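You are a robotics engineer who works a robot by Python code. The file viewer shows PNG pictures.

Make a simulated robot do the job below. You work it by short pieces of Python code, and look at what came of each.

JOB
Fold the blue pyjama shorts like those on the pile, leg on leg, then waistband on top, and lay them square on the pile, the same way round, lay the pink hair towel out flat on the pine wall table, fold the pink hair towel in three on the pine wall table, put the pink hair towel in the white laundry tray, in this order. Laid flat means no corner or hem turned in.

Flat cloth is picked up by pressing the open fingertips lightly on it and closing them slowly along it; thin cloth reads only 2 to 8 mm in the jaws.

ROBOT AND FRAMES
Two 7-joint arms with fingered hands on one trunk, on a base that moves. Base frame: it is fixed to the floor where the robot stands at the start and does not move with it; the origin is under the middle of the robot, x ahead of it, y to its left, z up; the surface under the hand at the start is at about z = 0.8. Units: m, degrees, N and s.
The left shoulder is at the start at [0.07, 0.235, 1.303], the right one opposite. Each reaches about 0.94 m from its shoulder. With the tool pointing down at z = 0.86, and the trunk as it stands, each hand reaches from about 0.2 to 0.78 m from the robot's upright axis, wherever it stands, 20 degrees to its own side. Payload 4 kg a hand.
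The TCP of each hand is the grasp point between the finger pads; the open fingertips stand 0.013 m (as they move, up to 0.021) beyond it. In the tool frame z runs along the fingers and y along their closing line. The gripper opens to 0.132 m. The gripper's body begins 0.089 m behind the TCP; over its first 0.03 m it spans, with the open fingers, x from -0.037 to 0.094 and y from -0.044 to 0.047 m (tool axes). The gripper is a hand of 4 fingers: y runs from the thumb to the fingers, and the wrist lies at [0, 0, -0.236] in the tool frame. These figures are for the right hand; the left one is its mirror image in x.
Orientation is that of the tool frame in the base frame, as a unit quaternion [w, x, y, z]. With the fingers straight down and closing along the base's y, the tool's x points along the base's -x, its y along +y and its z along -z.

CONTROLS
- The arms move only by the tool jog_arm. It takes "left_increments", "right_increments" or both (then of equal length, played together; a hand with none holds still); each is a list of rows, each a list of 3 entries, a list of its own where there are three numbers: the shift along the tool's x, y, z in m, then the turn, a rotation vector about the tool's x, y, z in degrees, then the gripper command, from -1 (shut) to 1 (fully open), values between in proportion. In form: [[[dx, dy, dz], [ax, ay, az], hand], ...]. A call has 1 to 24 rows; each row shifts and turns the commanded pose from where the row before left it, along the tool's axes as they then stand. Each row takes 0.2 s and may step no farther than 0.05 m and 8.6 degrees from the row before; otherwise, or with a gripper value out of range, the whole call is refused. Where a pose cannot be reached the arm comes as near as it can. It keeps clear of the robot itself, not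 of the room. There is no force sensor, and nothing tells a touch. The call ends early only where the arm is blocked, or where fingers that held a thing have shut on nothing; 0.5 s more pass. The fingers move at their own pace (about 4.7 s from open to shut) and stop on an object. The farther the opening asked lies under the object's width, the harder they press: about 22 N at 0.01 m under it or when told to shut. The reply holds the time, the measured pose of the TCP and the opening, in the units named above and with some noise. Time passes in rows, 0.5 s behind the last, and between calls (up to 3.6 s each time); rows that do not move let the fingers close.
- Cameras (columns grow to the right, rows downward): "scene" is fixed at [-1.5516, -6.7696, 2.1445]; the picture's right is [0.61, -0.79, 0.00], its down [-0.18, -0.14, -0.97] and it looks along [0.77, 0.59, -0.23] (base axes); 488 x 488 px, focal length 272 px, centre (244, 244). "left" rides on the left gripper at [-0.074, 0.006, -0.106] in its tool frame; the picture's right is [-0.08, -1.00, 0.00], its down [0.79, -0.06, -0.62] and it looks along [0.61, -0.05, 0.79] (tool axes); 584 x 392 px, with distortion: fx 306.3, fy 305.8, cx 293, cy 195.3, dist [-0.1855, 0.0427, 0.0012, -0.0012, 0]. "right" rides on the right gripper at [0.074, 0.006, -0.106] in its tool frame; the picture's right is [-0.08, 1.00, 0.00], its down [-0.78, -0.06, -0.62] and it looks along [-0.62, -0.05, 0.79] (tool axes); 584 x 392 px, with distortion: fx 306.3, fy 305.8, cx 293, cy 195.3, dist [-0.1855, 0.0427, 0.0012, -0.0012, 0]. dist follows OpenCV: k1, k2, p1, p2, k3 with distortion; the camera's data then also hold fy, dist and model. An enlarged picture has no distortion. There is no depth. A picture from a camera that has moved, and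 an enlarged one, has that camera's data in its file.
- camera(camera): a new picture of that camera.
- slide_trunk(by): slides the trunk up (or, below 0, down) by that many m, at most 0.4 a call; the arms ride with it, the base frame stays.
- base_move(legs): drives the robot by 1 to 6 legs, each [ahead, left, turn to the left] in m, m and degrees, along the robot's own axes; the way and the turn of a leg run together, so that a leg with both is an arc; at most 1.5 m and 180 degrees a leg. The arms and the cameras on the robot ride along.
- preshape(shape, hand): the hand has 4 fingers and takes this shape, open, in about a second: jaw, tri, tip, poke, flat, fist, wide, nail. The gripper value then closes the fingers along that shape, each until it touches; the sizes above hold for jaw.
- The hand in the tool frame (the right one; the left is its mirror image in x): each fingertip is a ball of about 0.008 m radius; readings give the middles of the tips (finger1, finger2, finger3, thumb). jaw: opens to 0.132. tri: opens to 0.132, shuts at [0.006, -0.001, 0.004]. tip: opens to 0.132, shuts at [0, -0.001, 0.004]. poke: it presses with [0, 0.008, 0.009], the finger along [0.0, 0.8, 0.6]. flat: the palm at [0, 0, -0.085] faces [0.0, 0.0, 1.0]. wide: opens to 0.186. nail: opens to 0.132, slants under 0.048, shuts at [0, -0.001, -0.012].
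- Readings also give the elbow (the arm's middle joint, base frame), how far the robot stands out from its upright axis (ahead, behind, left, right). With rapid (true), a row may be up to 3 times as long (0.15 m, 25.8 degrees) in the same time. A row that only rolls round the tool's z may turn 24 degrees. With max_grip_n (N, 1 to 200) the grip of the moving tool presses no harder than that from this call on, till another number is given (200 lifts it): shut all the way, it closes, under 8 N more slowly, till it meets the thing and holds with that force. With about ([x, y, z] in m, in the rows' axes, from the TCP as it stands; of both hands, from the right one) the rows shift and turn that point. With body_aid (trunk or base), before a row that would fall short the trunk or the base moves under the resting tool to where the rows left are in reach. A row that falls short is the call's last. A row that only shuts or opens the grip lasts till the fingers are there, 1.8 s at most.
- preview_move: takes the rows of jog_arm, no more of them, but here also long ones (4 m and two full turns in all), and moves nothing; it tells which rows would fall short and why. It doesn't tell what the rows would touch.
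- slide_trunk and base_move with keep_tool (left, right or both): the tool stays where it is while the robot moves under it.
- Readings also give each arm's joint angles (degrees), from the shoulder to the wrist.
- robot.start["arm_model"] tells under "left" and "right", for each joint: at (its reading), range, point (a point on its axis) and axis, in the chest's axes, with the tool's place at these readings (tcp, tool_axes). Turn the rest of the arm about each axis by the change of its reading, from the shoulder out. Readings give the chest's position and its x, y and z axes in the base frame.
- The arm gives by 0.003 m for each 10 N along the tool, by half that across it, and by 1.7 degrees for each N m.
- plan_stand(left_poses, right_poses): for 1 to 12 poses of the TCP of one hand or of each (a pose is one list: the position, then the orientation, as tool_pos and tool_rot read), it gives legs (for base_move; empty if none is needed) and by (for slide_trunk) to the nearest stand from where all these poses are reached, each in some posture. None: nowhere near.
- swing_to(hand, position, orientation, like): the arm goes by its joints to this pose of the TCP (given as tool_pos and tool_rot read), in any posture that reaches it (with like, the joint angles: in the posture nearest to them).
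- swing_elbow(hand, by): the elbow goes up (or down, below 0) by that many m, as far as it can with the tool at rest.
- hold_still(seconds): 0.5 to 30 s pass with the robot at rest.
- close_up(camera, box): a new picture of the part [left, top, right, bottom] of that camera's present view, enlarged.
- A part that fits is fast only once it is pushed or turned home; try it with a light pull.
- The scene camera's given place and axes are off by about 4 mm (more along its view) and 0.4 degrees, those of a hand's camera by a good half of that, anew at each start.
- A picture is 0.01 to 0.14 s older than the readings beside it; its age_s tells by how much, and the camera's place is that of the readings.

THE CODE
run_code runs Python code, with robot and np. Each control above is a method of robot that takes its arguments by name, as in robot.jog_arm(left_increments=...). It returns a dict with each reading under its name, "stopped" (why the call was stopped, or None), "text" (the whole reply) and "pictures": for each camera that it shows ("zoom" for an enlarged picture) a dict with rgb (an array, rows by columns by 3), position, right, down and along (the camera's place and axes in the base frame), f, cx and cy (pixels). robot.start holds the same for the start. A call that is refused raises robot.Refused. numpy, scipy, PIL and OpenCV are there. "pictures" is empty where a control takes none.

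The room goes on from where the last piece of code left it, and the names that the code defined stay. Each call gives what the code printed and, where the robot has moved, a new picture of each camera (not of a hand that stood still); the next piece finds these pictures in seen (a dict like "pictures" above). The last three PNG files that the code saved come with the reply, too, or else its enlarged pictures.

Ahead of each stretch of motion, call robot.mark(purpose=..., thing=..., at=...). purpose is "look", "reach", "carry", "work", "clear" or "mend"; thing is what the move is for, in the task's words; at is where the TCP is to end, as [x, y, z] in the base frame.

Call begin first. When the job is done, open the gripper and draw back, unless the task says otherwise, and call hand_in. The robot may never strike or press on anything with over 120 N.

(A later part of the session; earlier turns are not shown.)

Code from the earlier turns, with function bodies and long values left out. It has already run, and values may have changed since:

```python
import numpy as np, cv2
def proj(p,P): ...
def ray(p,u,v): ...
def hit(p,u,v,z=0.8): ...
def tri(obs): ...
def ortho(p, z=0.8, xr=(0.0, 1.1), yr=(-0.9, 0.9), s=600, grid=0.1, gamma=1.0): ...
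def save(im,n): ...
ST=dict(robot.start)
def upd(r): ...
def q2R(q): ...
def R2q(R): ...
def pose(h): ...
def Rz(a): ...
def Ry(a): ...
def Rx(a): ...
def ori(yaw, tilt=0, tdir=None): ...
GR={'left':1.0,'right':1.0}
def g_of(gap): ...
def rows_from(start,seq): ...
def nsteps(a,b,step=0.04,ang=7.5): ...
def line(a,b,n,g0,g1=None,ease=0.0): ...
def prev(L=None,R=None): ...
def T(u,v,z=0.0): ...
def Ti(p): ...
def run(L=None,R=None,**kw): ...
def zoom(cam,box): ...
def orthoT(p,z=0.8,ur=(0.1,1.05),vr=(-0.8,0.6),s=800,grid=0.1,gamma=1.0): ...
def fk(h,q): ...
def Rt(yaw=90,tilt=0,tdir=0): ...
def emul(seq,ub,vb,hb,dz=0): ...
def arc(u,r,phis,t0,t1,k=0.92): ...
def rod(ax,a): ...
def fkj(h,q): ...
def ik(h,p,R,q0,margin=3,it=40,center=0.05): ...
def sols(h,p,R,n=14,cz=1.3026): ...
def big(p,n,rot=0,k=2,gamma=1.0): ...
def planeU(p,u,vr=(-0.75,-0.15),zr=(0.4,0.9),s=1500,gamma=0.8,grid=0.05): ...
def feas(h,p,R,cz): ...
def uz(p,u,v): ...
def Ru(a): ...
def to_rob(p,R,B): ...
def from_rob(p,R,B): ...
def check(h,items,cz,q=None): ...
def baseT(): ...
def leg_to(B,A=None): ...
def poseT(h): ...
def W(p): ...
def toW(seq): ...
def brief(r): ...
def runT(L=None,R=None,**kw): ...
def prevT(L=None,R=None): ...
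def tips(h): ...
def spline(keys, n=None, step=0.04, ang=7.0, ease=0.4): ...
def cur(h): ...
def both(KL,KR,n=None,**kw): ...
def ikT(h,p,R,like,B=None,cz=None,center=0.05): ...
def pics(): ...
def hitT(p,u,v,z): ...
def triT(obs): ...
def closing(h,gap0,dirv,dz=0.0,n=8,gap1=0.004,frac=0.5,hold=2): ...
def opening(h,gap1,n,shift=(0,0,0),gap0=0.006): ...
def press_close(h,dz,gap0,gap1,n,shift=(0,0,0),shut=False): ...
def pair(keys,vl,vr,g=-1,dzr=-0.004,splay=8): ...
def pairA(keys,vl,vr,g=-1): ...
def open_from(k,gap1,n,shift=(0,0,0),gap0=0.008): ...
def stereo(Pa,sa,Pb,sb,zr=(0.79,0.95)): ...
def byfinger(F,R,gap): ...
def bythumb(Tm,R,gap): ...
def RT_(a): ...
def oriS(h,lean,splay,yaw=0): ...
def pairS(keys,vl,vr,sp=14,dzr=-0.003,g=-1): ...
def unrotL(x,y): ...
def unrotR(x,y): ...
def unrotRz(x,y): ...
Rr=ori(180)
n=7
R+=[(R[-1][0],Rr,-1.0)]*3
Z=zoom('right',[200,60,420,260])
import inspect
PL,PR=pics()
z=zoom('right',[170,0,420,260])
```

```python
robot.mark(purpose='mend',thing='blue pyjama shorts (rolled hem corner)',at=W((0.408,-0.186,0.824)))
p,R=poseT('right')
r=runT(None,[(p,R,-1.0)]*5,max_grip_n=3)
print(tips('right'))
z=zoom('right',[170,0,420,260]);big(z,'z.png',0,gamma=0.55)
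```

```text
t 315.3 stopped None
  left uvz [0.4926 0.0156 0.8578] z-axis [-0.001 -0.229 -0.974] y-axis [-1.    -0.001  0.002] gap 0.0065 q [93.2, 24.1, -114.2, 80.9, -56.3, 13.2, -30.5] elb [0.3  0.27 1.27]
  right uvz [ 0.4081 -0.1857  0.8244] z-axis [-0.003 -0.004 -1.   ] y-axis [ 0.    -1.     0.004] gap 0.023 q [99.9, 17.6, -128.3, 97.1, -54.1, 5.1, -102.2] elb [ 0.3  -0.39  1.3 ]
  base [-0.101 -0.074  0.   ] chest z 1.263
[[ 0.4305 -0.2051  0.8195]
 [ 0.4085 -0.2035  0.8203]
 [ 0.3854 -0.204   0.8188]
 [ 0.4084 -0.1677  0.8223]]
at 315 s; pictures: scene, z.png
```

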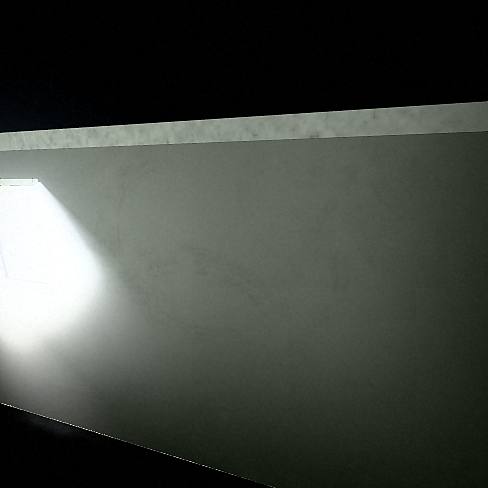

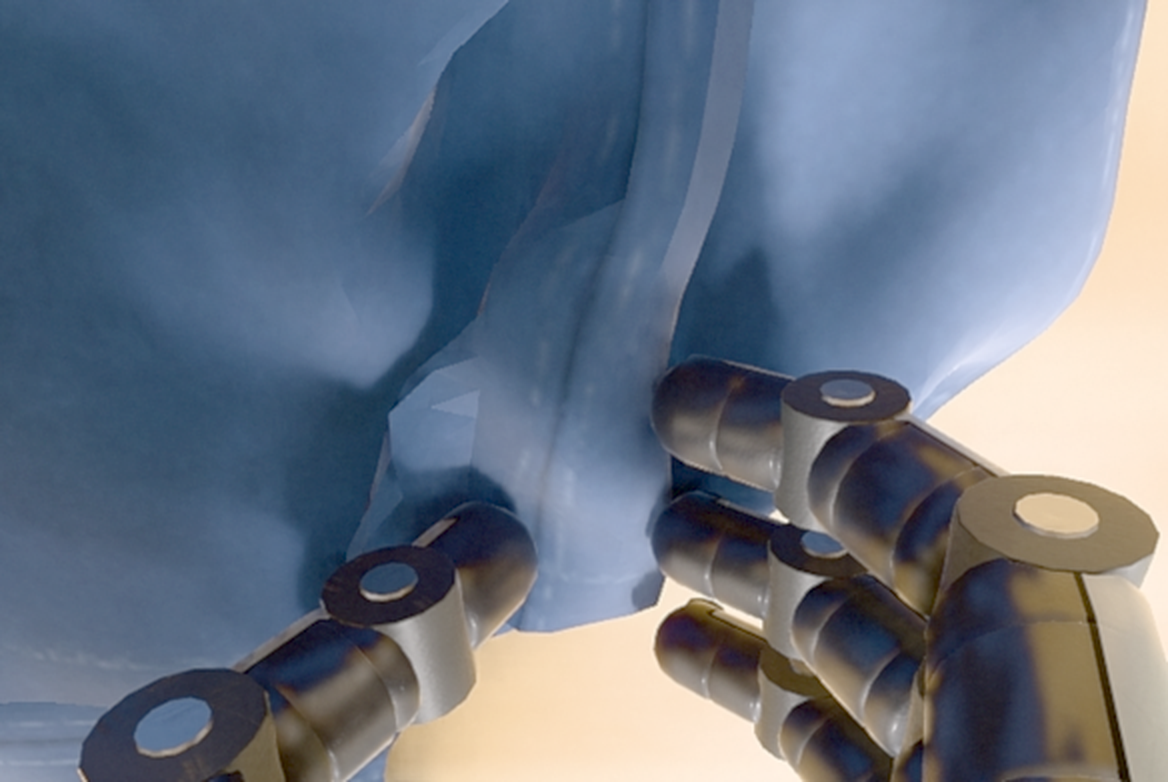

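```python
p,R=poseT('right')
r=runT(None,[(p+[0,0,0.001],R,-1.0)]*4,max_grip_n=8)
print(tips('right'))
z=zoom('right',[170,0,420,260]);big(z,'z.png',0,gamma=0.55)
```

```text
t 316.6 stopped None
  left uvz [0.4926 0.0156 0.8578] z-axis [-0.001 -0.229 -0.974] y-axis [-1.    -0.001  0.002] gap 0.0065 q [93.2, 24.1, -114.2, 80.9, -56.3, 13.2, -30.5] elb [0.3  0.27 1.27]
  right uvz [ 0.4084 -0.1858  0.8256] z-axis [-0.003 -0.004 -1.   ] y-axis [ 0.    -1.     0.004] gap 0.0125 q [100.0, 17.7, -128.2, 97.2, -54.2, 5.2, -102.2] elb [ 0.3 -0.4  1.3]
  base [-0.101 -0.074  0.   ] chest z 1.263
[[ 0.4318 -0.1977  0.8212]
 [ 0.4088 -0.1983  0.8214]
 [ 0.385  -0.1983  0.822 ]
 [ 0.4081 -0.1759  0.8244]]
at 317 s; pictures: scene, right, z.png
```

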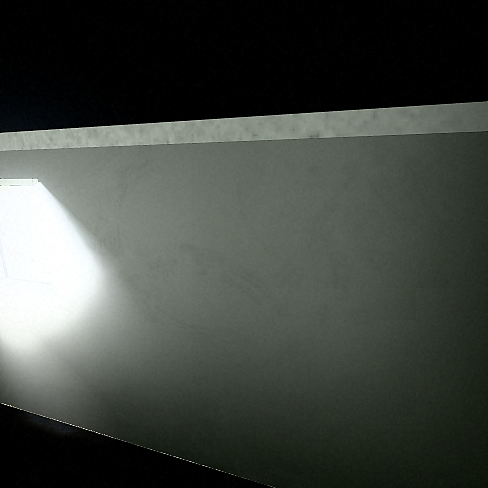

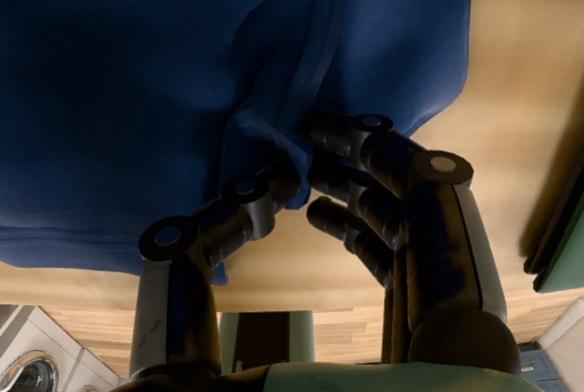

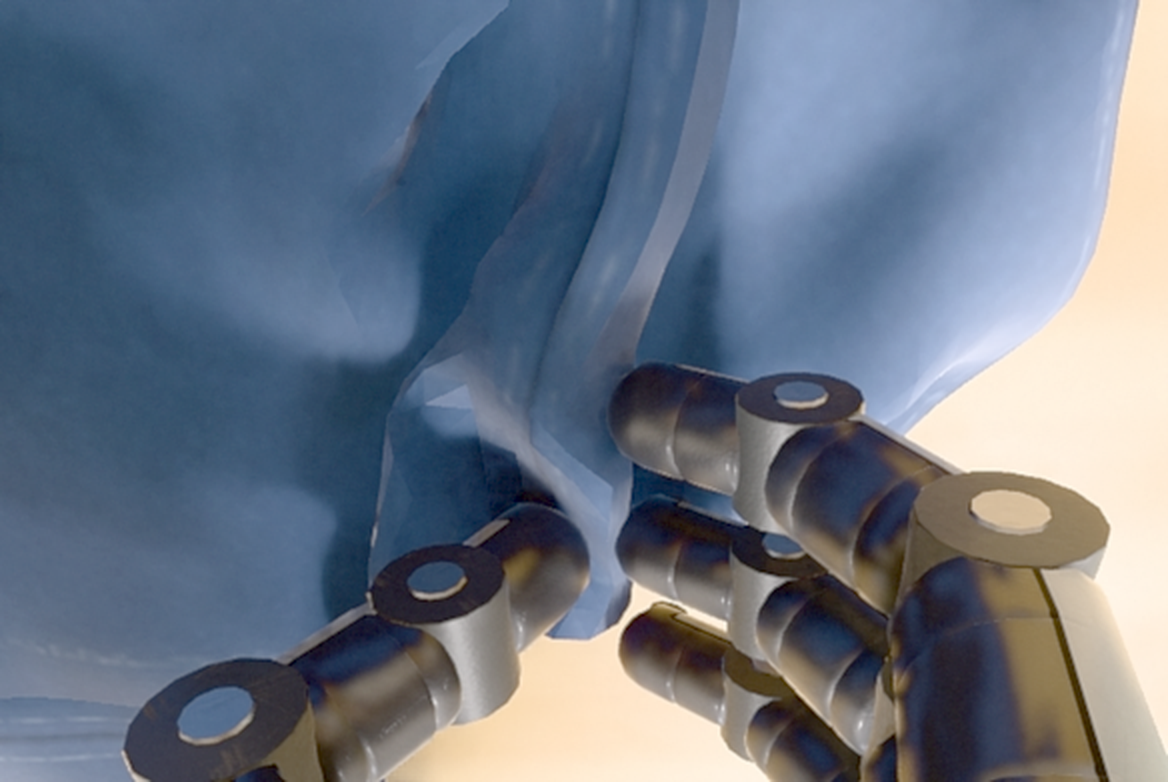

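```python
robot.mark(purpose='mend',thing='blue pyjama shorts (rolled hem corner)',at=W((0.395,-0.235,0.84)))
p,R=poseT('right')
KR=[cur('right'),((0.405,-0.198,0.835),R,-1),((0.395,-0.235,0.84),R,-1)]
_,SR=both(None,KR,n=7)
r=prevT(None,SR);print(r['text'][:200])
r=runT(None,SR)
PL,PR=pics()
big(PR,'r.png',0,gamma=0.6)
big(PL,'l.png',90,gamma=0.7)
```

```text
every row is in reach
right fingertips at the last pose, as now bent (base frame): [[0.479, -0.07, 0.835], [0.458, -0.08, 0.835], [0.436, -0.087, 0.836], [0.452, -0.063, 0.838]]
every row is in reach
right fingertips at the last pose, as now bent (base frame): [[0.479, -0.07, 0.835], [0.458, -0.08, 0.835], [0.436, -0.087, 0.836], [0.452, -0.063, 0.838]]
t 318.9 stopped None
  left uvz [0.4925 0.0153 0.8578] z-axis [-0.001 -0.229 -0.974] y-axis [-1.    -0.001  0.002] gap 0.0065 q [93.2, 24.1, -114.2, 80.8, -56.3, 13.2, -30.5] elb [0.3  0.27 1.27]
  right uvz [ 0.3946 -0.235   0.8398] z-axis [-0.002 -0.002 -1.   ] y-axis [ 0.    -1.     0.002] gap 0.0063 q [100.8, 27.3, -126.1, 103.6, -57.8, 2.2, -106.2] elb [ 0.29 -0.45  1.3 ]
  base [-0.101 -0.074  0.   ] chest z 1.2633
at 319 s; pictures: scene, right, r.png, l.png
```

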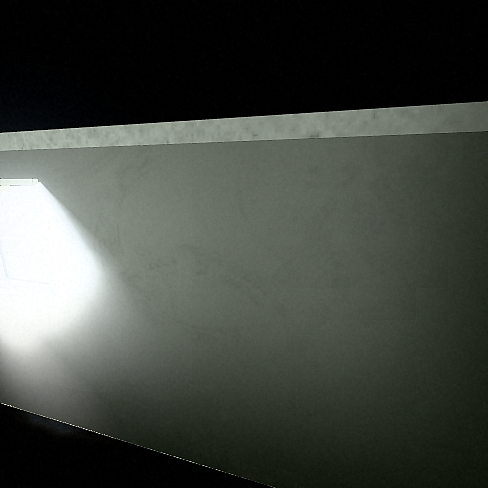

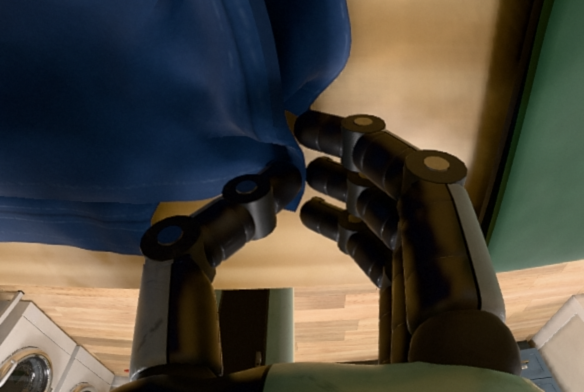

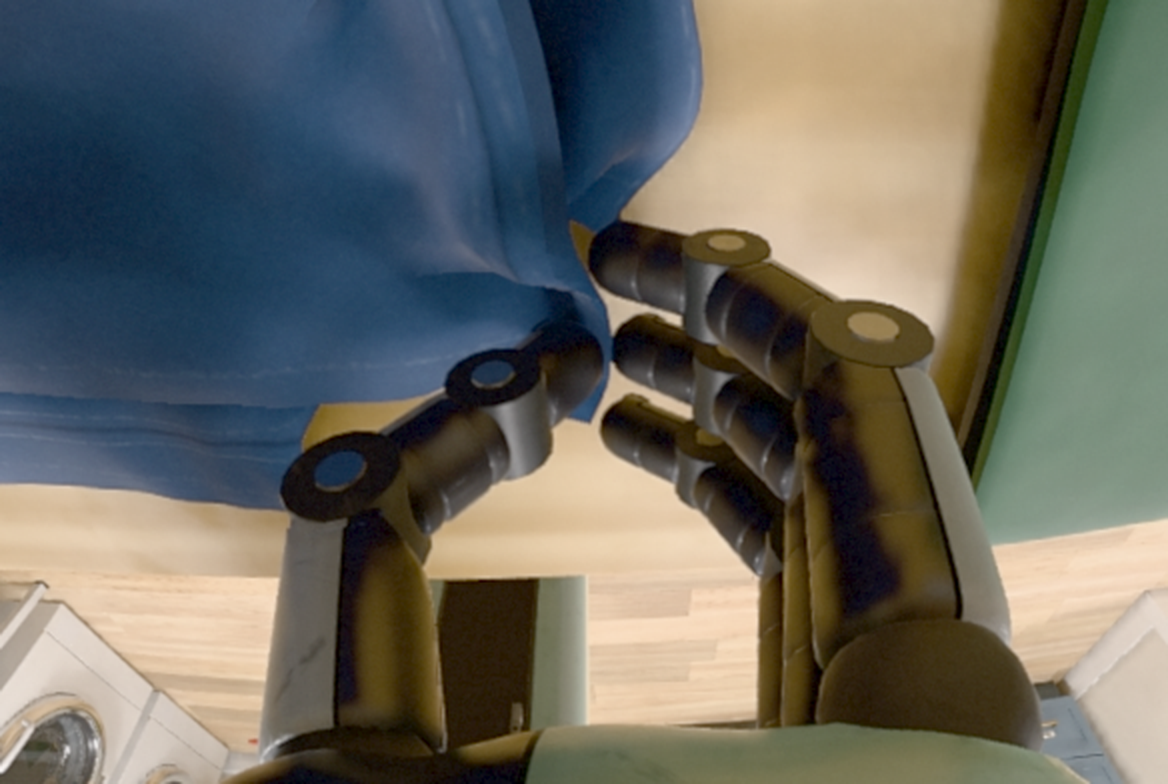

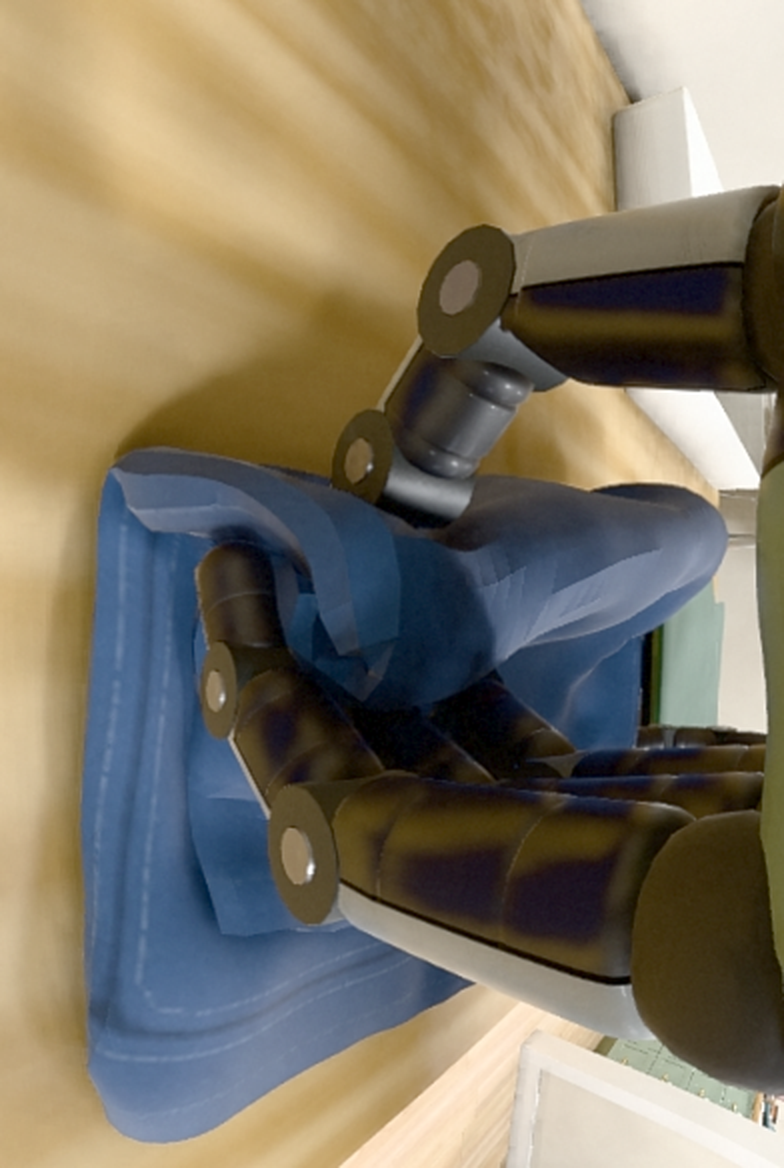

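```python
robot.mark(purpose='clear',thing='blue pyjama shorts',at=W((0.42,-0.25,0.93)))
p,R=poseT('right')
k1=((0.391,-0.246,0.835),R,-1)
S=line(cur('right'),k1,2,-1)
S+=open_from(k1,0.04,4,shift=(0,-0.018,0.002))
KR=[S[-1],((0.392,-0.268,0.87),R,g_of(0.05)),((0.42,-0.25,0.94),ori(170,0,0),g_of(0.06))]
_,S2=both(None,KR,n=6)
S+=S2
r=prevT(None,S);print(r['text'][:100])
r=runT(None,S,max_grip_n=200)
PL,PR=pics()
big(PR,'r.png',0,gamma=0.6)
save(orthoT(PR,0.815,(0.25,0.62),(-0.4,0.1),1800,0.05,0.6),'o.png')
big(PL,'l.png',90,gamma=0.7)
```

```text
every row is in reach
right fingertips at the last pose, as now bent (base frame): [[0.508, -0.078, 0.936], [0.486, -0.085, 0.935], [0.462, -0.086, 0.936], [0.482, -0.067, 0.939]]
every row is in reach
right fingertips at the last pose, as now bent (base frame): [[0.508, -0.078, 
t 322.7 stopped None
  left uvz [0.4926 0.0154 0.8577] z-axis [-0.001 -0.229 -0.974] y-axis [-1.    -0.001  0.002] gap 0.0065 q [93.2, 24.0, -114.2, 80.8, -56.3, 13.2, -30.5] elb [0.3  0.27 1.27]
  right uvz [ 0.4202 -0.2508  0.9404] z-axis [-0.     0.006 -1.   ] y-axis [-0.181 -0.984 -0.006] gap 0.046 q [110.5, 31.6, -120.7, 104.4, -66.4, 12.0, -99.1] elb [ 0.26 -0.47  1.36]
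  base [-0.101 -0.074  0.   ] chest z 1.2633
at 323 s; pictures: scene, right, r.png, o.png, l.png
```

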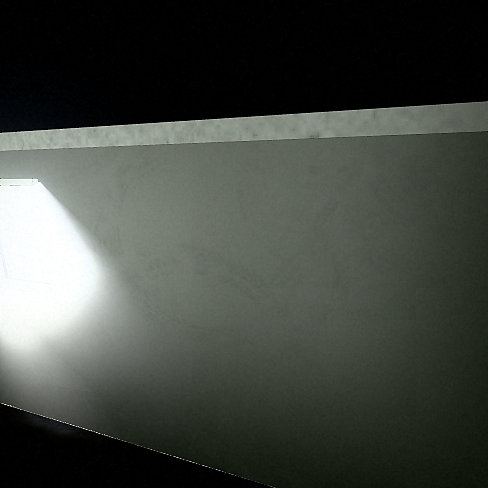

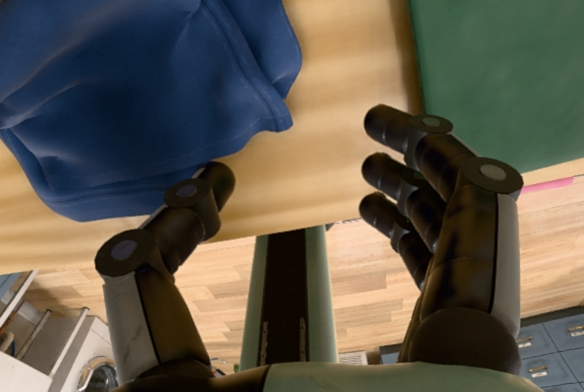

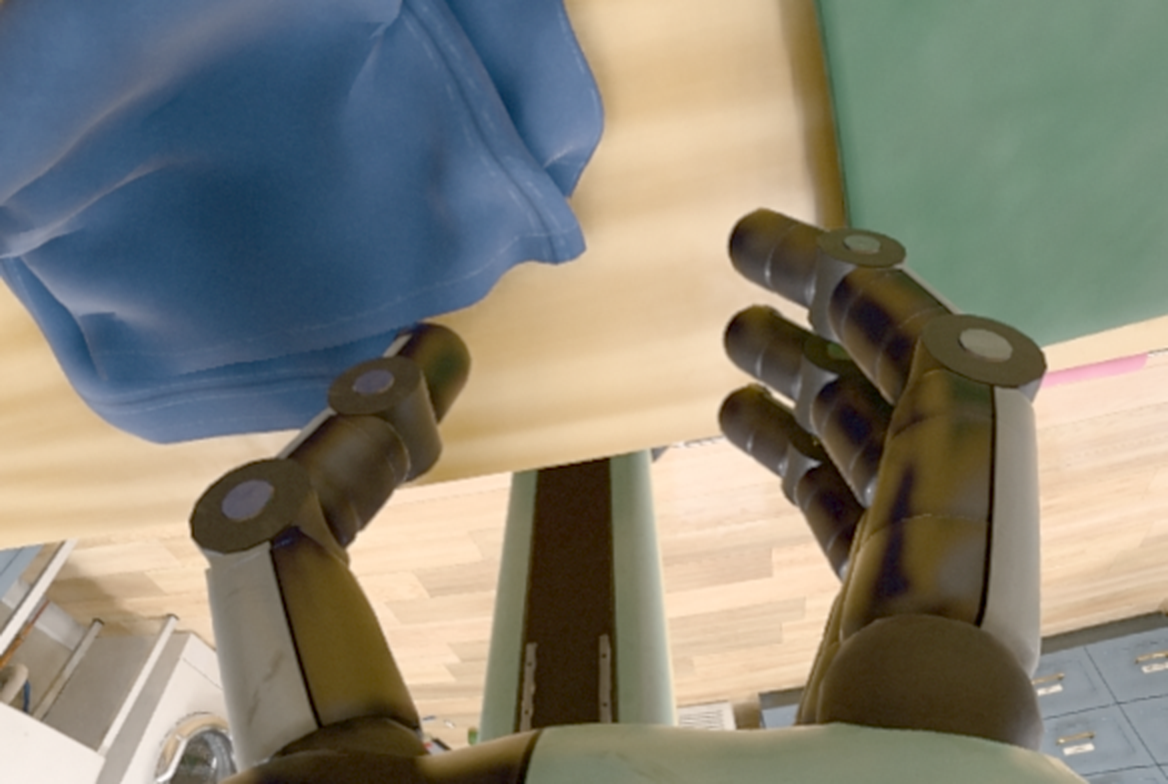

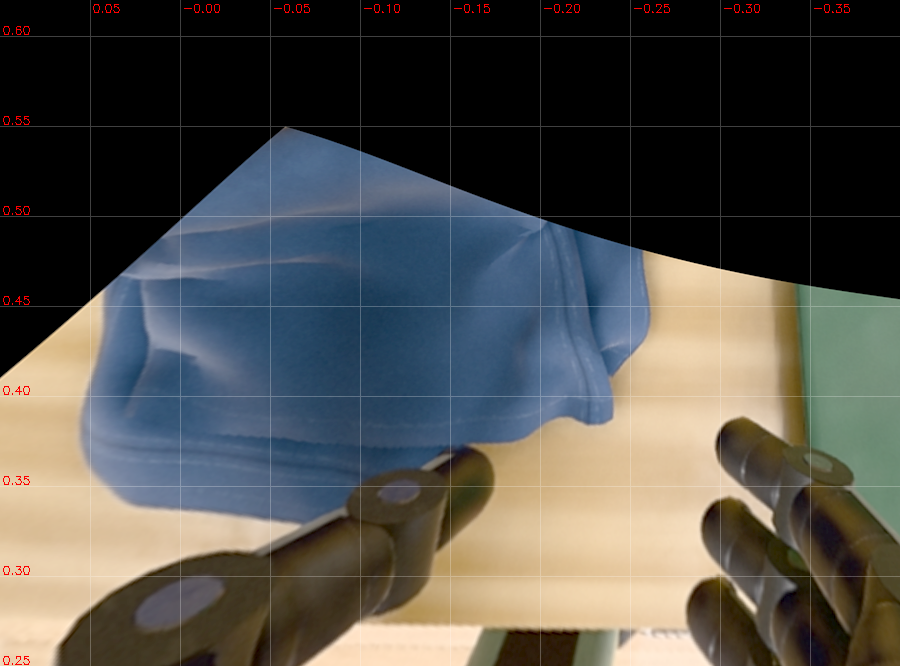

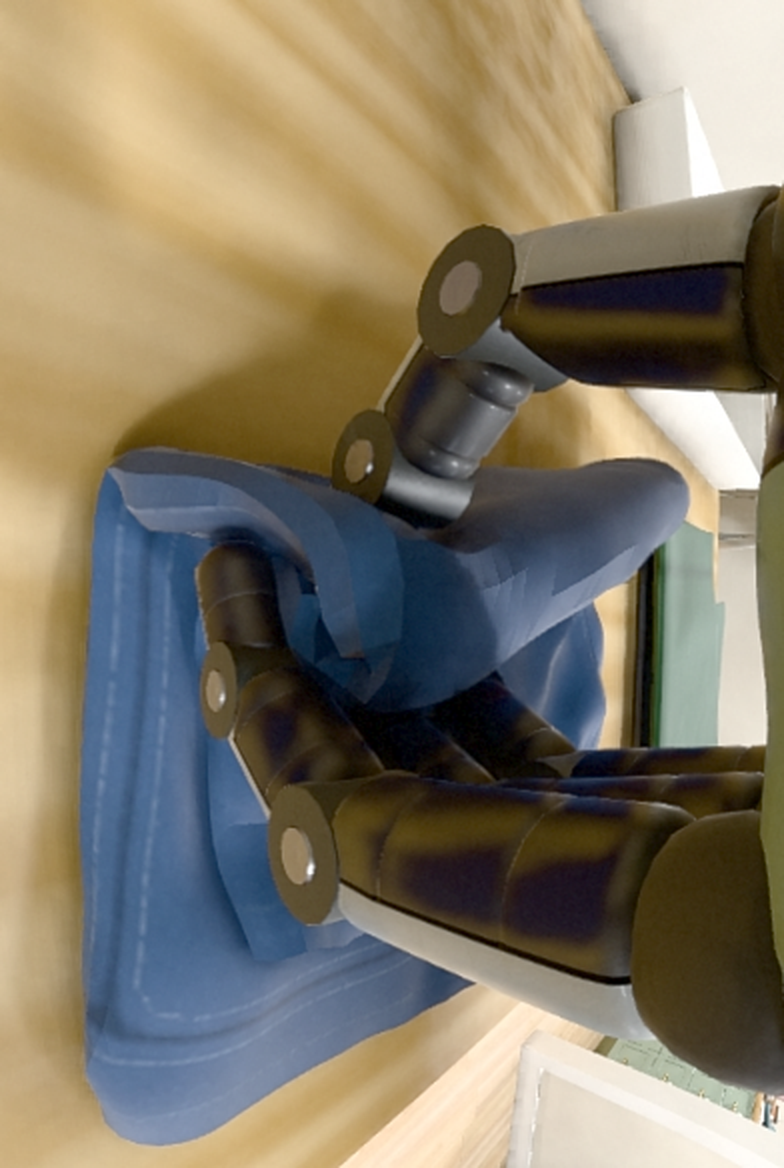

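```python
robot.mark(purpose='reach',thing='blue pyjama shorts (cross fold)',at=W((0.515,-0.17,0.93)))
KR=[cur('right'),((0.47,-0.21,0.95),ori(130),g_of(0.07)),((0.515,-0.175,0.935),oriS('right',0,13),g_of(0.08))]
_,S=both(None,KR)
print(len(S))
r=prevT(None,S);print(r['text'][:100])
if 'every row' in r['text']:
    r=runT(None,S)
PL,PR=pics()
big(PR,'r.png',-90,gamma=0.6)
big(PL,'l.png',90,gamma=0.7)
```

```text
13
every row is in reach
right fingertips at the last pose, as now bent (base frame): [[0.516, -0.002, 0.923], [0.508, 0.019, 0.929], [0.499, 0.039, 0.935], [0.578, 0.047, 0.931]]
every row is in reach
right fingertips at the last pose, as now bent (base frame): [[0.516, -0.002, 
t 325.9 stopped None
  left uvz [0.4928 0.0155 0.8577] z-axis [-0.001 -0.229 -0.974] y-axis [-1.    -0.001  0.002] gap 0.0065 q [93.2, 24.1, -114.2, 80.9, -56.3, 13.2, -30.4] elb [0.3  0.27 1.27]
  right uvz [ 0.5151 -0.1739  0.9343] z-axis [ 0.002  0.22  -0.976] y-axis [-1.    -0.002 -0.003] gap 0.0796 q [96.9, 24.1, -105.9, 77.7, -67.7, 15.9, -34.3] elb [ 0.29 -0.43  1.3 ]
  base [-0.101 -0.074  0.   ] chest z 1.2638
at 326 s; pictures: scene, right, r.png, l.png
```

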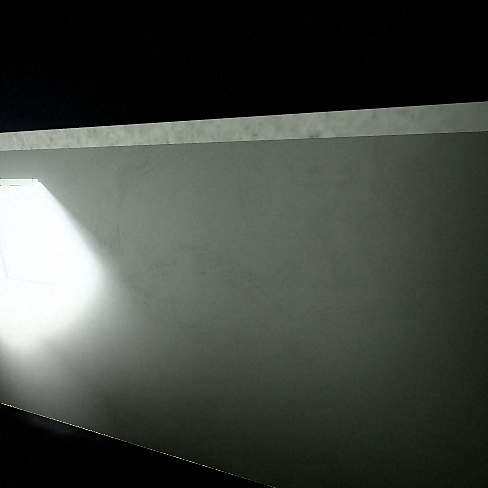

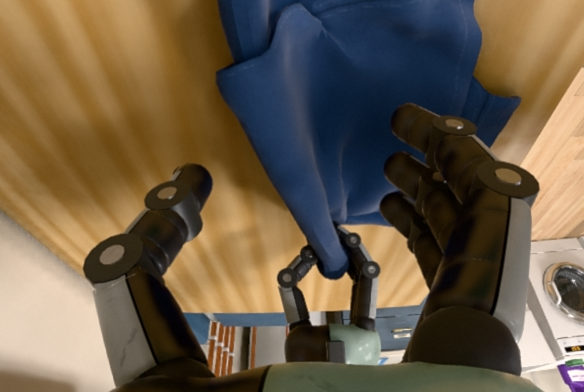

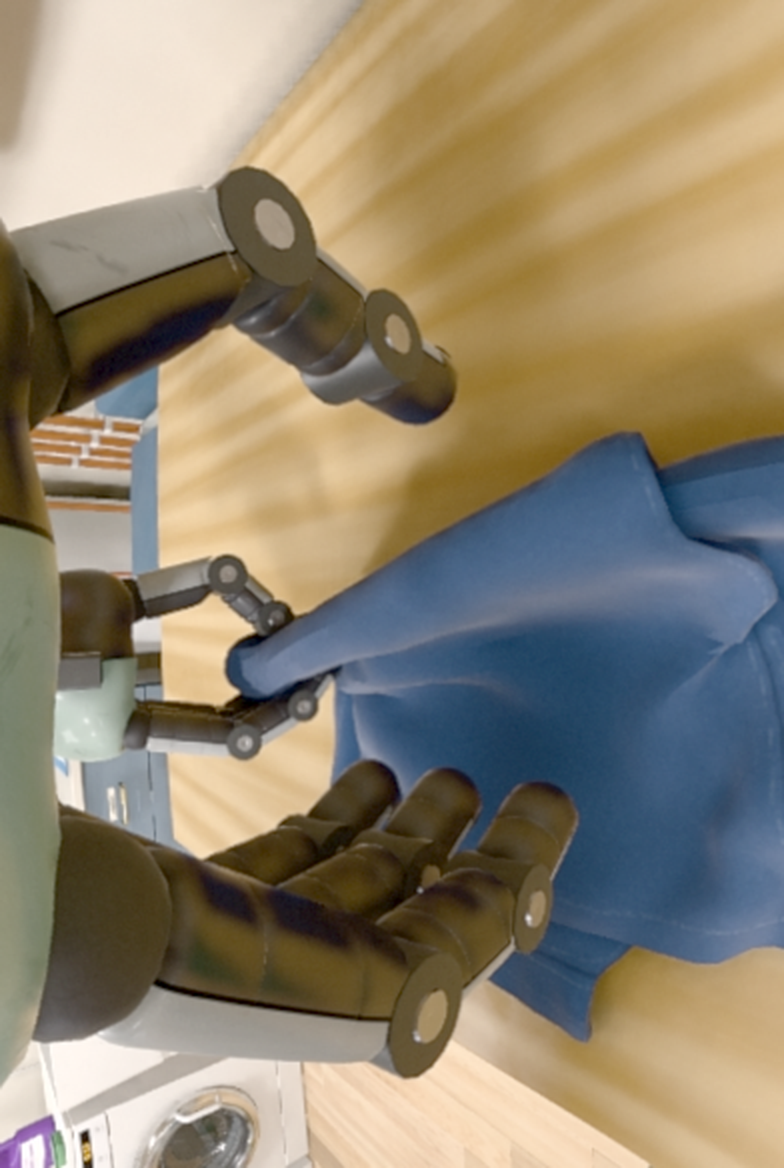

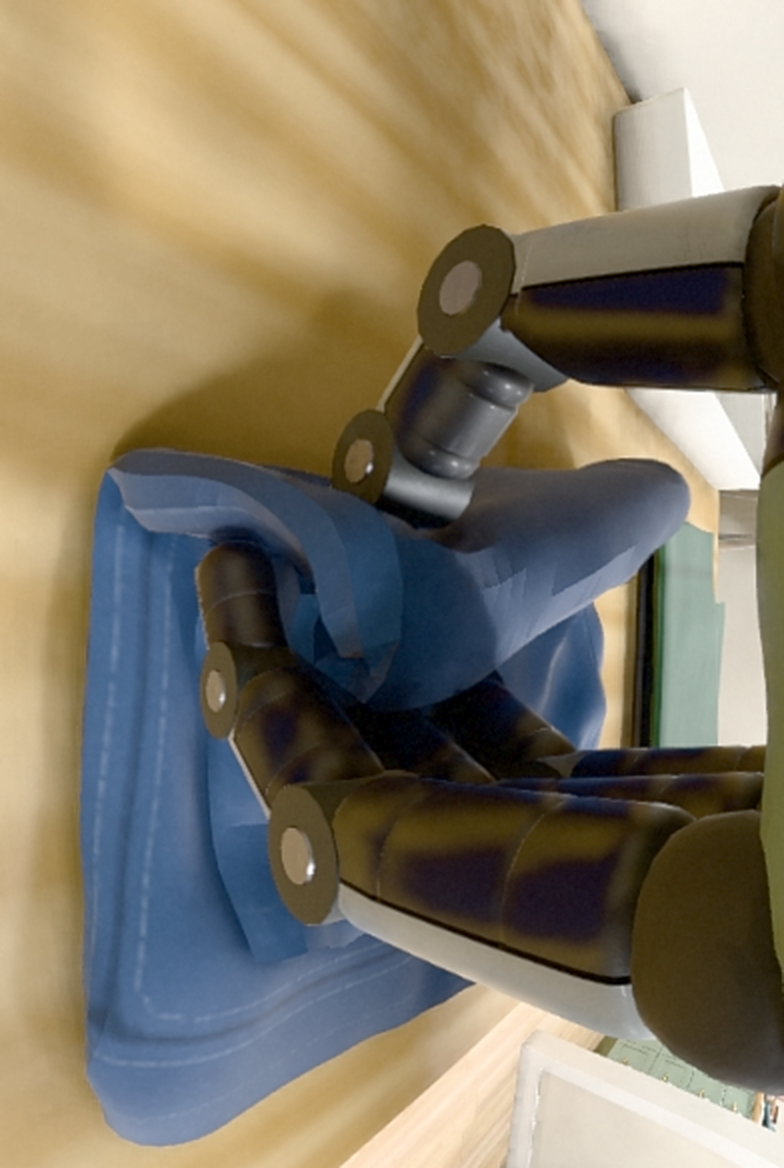

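```python
PL,PR=pics()
print(poseT('right'),ST['time_s'])
for z in (0.83,0.84,0.85,0.86,0.87):
    print(z,[hitT(PR,*unrotR(a,b),z) for a,b in [(635,435),(665,500),(775,590),(500,500),(400,560)]])
# left ray through the ridge's apex
for a,b in [(688,495),(640,462),(660,540)]:
    o=Ti(PL['position']);d=Ti(ray(PL,*unrotL(a,b))) if np.ndim(ray(PL,*unrotL(a,b)))==1 else None
    print([np.round(o+d*(v-o[1])/d[1],3) for v in(-0.05,-0.1,-0.15,-0.19)])
save(orthoT(PR,0.83,(0.28,0.65),(-0.33,0.1),1800,0.05,0.6),'o.png')
```

```text
(array([ 0.51505771, -0.17390727,  0.9343    ]), array([[ 0.00271749, -0.99999343,  0.00239852],
       [-0.97552267, -0.00212358,  0.21988864],
       [-0.21988211, -0.00293736, -0.97552203]])) 325.9
0.83 [array([ 0.5659, -0.1688,  0.83  ]), array([ 0.5417, -0.1773,  0.83  ]), array([ 0.5096, -0.2106,  0.83  ]), array([ 0.5542, -0.1055,  0.83  ]), array([ 0.5364, -0.0392,  0.83  ])]
0.84 [array([ 0.5629, -0.174 ,  0.84  ]), array([ 0.5401, -0.182 ,  0.84  ]), array([ 0.5095, -0.2136,  0.84  ]), array([ 0.5518, -0.114 ,  0.84  ]), array([ 0.535 , -0.0511,  0.84  ])]
0.85 [array([ 0.56  , -0.1791,  0.85  ]), array([ 0.5384, -0.1868,  0.85  ]), array([ 0.5095, -0.2166,  0.85  ]), array([ 0.5495, -0.1224,  0.85  ]), array([ 0.5336, -0.063 ,  0.85  ])]
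0.86 [array([ 0.5571, -0.1843,  0.86  ]), array([ 0.5367, -0.1915,  0.86  ]), array([ 0.5095, -0.2196,  0.86  ]), array([ 0.5472, -0.1309,  0.86  ]), array([ 0.5321, -0.0749,  0.86  ])]
0.87 [array([ 0.5541, -0.1895,  0.87  ]), array([ 0.535 , -0.1962,  0.87  ]), array([ 0.5095, -0.2226,  0.87  ]), array([ 0.5448, -0.1394,  0.87  ]), array([ 0.5307, -0.0868,  0.87  ])]
[array([ 0.52, -0.05,  0.91]), array([ 0.531, -0.1  ,  0.899]), array([ 0.541, -0.15 ,  0.888]), array([ 0.55, -0.19,  0.88])]
[array([ 0.53 , -0.05 ,  0.897]), array([ 0.543, -0.1  ,  0.882]), array([ 0.557, -0.15 ,  0.868]), array([ 0.567, -0.19 ,  0.856])]
[array([ 0.509, -0.05 ,  0.903]), array([ 0.516, -0.1  ,  0.89 ]), array([ 0.523, -0.15 ,  0.877]), array([ 0.528, -0.19 ,  0.867])]
at 326 s; pictures: o.png
```

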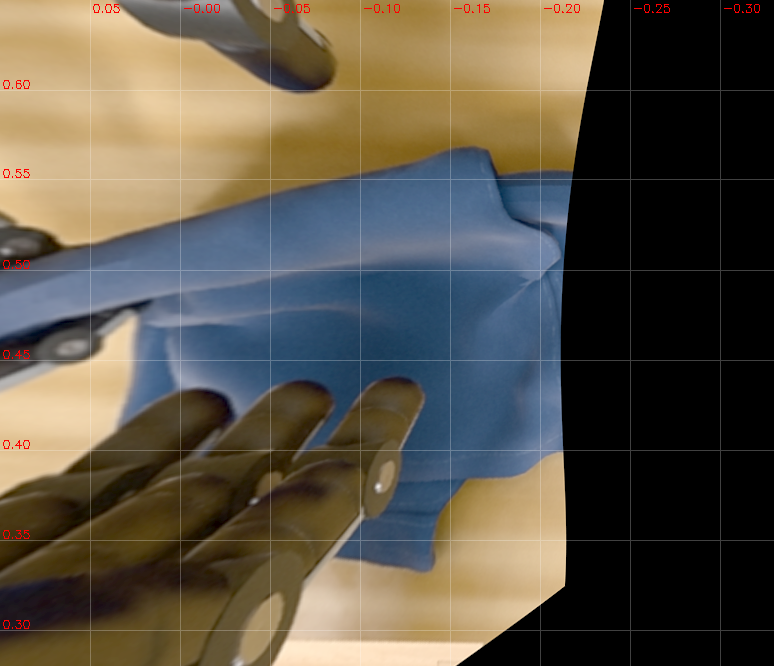

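```python
robot.mark(purpose='reach',thing='blue pyjama shorts (cross fold)',at=W((0.536,-0.155,0.848)))
R=oriS('right',0,13)
KR=[cur('right'),((0.533,-0.164,0.895),R,g_of(0.08)),((0.536,-0.155,0.848),R,g_of(0.066))]
_,S=both(None,KR,n=6)
r=prevT(None,S)
if 'every row' in r['text']:
    r=runT(None,S)
PL,PR=pics()
big(PR,'r.png',-90,gamma=0.6)
big(PL,'l.png',90,gamma=0.7)
```

```text
every row is in reach
right fingertips at the last pose, as now bent (base frame): [[0.518, 0.02, 0.837], [0.51, 0.041, 0.842], [0.502, 0.061, 0.848], [0.6, 0.077, 0.844]]
t 327.5 stopped None
  left uvz [0.4926 0.0156 0.8578] z-axis [-0.001 -0.229 -0.974] y-axis [-1.    -0.001  0.002] gap 0.0065 q [93.2, 24.1, -114.2, 80.9, -56.3, 13.1, -30.4] elb [0.3  0.27 1.27]
  right uvz [ 0.5351 -0.1547  0.8476] z-axis [ 0.001  0.226 -0.974] y-axis [-1.    -0.001 -0.001] gap 0.0674 q [88.2, 16.8, -109.2, 64.3, -61.0, 15.1, -39.3] elb [ 0.31 -0.39  1.24]
  base [-0.101 -0.074  0.   ] chest z 1.2638
at 327 s; pictures: scene, right, r.png, l.png
```

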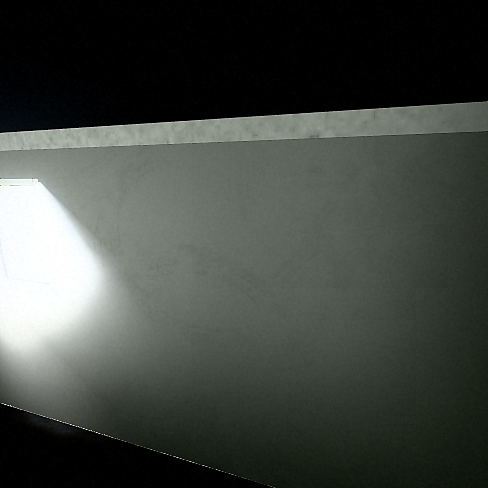

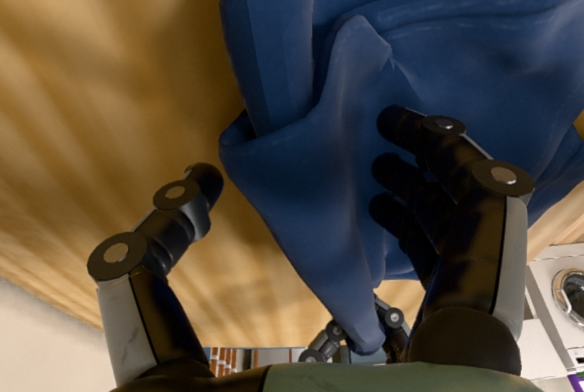

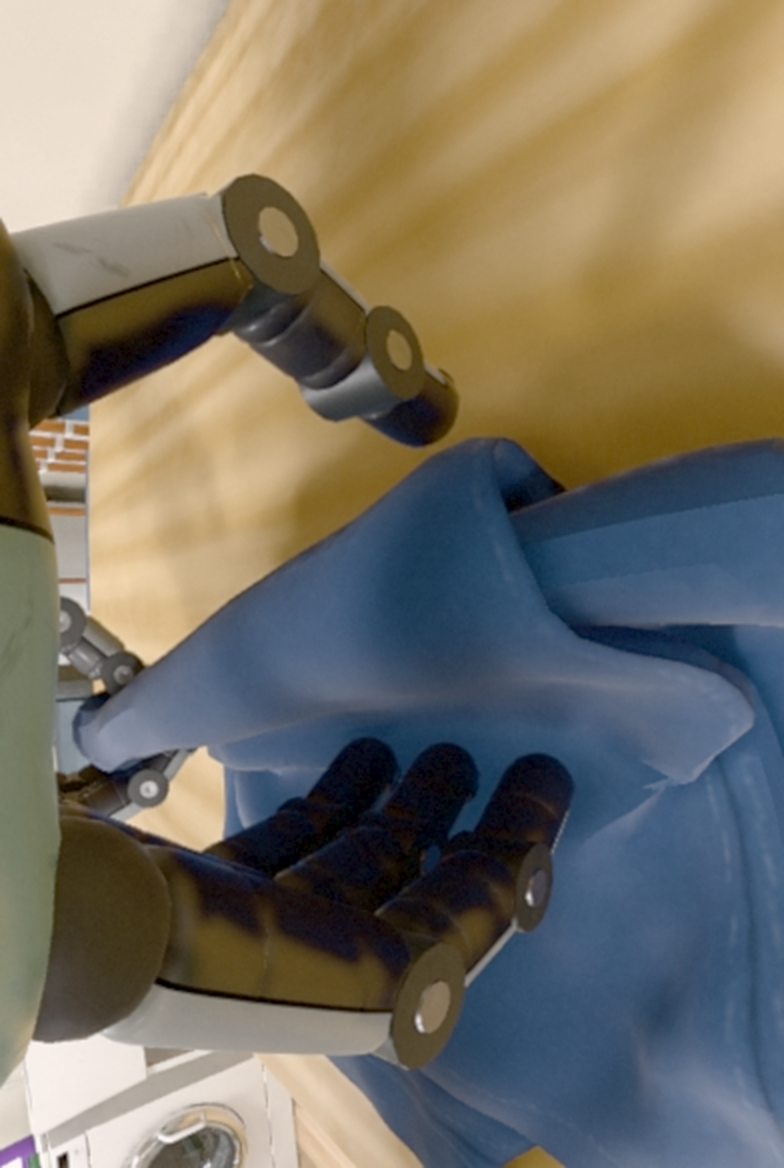

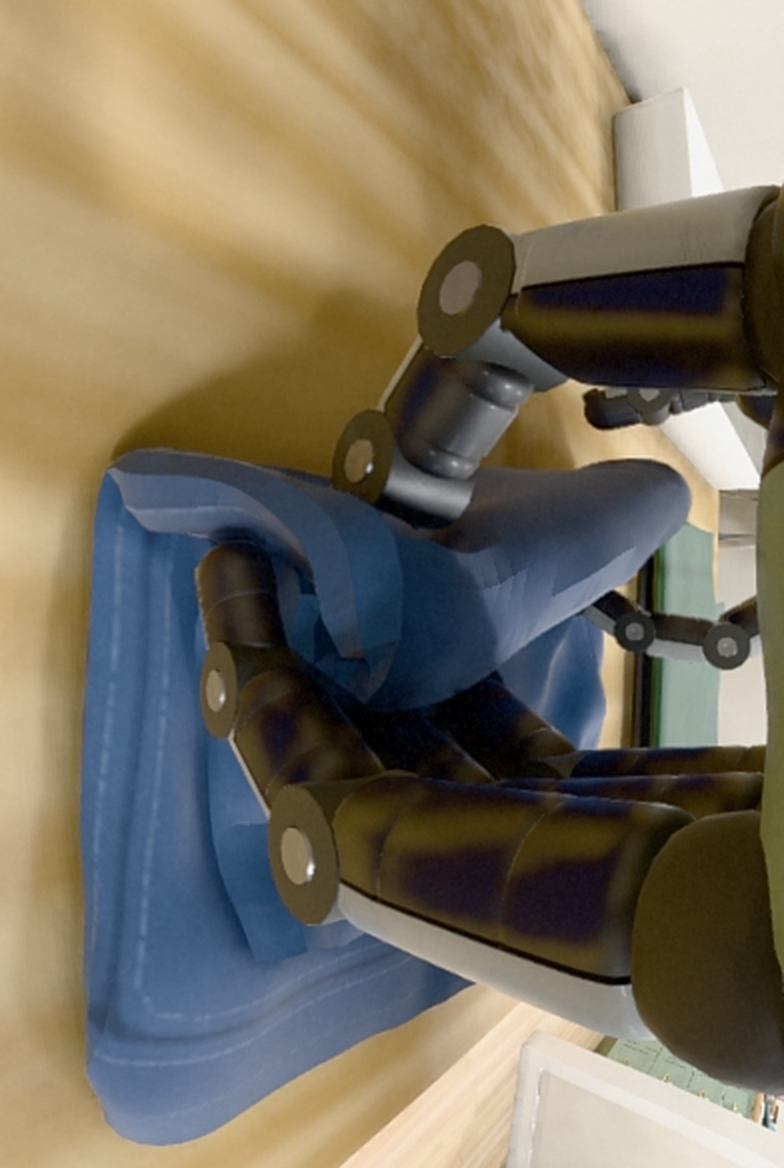

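```python
for z in (0.82,0.83,0.84,0.85,0.86,0.87):
    print(z,[hitT(PR,*unrotR(a,b),z) for a,b in [(497,440),(565,622),(752,715),(700,452),(700,625)]])
print(tips('right'))
```

```text
0.82 [array([ 0.5719, -0.1514,  0.82  ]), array([ 0.526 , -0.1676,  0.82  ]), array([ 0.5074, -0.2088,  0.82  ]), array([ 0.5572, -0.2025,  0.82  ]), array([ 0.5243, -0.1994,  0.82  ])]
0.83 [array([ 0.5683, -0.1599,  0.83  ]), array([ 0.5263, -0.1747,  0.83  ]), array([ 0.5094, -0.2123,  0.83  ]), array([ 0.5548, -0.2066,  0.83  ]), array([ 0.5248, -0.2037,  0.83  ])]
0.84 [array([ 0.5646, -0.1685,  0.84  ]), array([ 0.5267, -0.1818,  0.84  ]), array([ 0.5114, -0.2159,  0.84  ]), array([ 0.5525, -0.2107,  0.84  ]), array([ 0.5253, -0.2081,  0.84  ])]
0.85 [array([ 0.561, -0.177,  0.85 ]), array([ 0.527, -0.189,  0.85 ]), array([ 0.5133, -0.2194,  0.85  ]), array([ 0.5501, -0.2148,  0.85  ]), array([ 0.5258, -0.2125,  0.85  ])]
0.86 [array([ 0.5574, -0.1855,  0.86  ]), array([ 0.5274, -0.1961,  0.86  ]), array([ 0.5153, -0.2229,  0.86  ]), array([ 0.5478, -0.2189,  0.86  ]), array([ 0.5263, -0.2168,  0.86  ])]
0.87 [array([ 0.5538, -0.194 ,  0.87  ]), array([ 0.5278, -0.2032,  0.87  ]), array([ 0.5173, -0.2265,  0.87  ]), array([ 0.5454, -0.223 ,  0.87  ]), array([ 0.5268, -0.2212,  0.87  ])]
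[[ 0.4927 -0.1762  0.8378]
 [ 0.4936 -0.1537  0.8422]
 [ 0.4938 -0.1311  0.8475]
 [ 0.5781 -0.1537  0.8436]]
at 327 s; pictures: none, as the robot has not moved
```

```python
robot.mark(purpose='reach',thing='blue pyjama shorts (cross fold)',at=W((0.528,-0.153,0.838)))
R=oriS('right',0,13)
S=[((0.536,-0.154,0.842),R,g_of(0.061))]
for i in range(1,11):
    gp=0.061-0.0056*i
    S.append(((0.536-0.0008*i,-0.153,0.838),R,g_of(gp) if i<10 else -1.0))
S+= [S[-1]]*2
r=prevT(None,S)
if 'every row' in r['text']:
    r=runT(None,S,max_grip_n=200)
print(tips('right'))
PL,PR=pics()
big(PR,'r.png',-90,gamma=0.6)
big(PL,'l.png',90,gamma=0.7)
```

```text
every row is in reach
right fingertips at the last pose, as now bent (base frame): [[0.516, 0.021, 0.828], [0.509, 0.042, 0.834], [0.5, 0.062, 0.839], [0.587, 0.073, 0.835]]
t 331.4 stopped None
  left uvz [0.4927 0.0156 0.8577] z-axis [-0.001 -0.229 -0.974] y-axis [-1.    -0.001  0.002] gap 0.0065 q [93.1, 24.1, -114.2, 80.9, -56.2, 13.1, -30.4] elb [0.3  0.27 1.27]
  right uvz [ 0.5287 -0.1527  0.8387] z-axis [ 0.001  0.226 -0.974] y-axis [-1.    -0.004 -0.001] gap 0.0106 q [88.4, 17.0, -111.4, 66.2, -58.6, 15.1, -37.4] elb [ 0.31 -0.39  1.24]
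  base [-0.101 -0.074  0.   ] chest z 1.2642
[[ 0.5182 -0.1748  0.829 ]
 [ 0.515  -0.1514  0.8333]
 [ 0.5165 -0.1288  0.84  ]
 [ 0.5373 -0.1523  0.8383]]
at 332 s; pictures: scene, right, r.png, l.png
```

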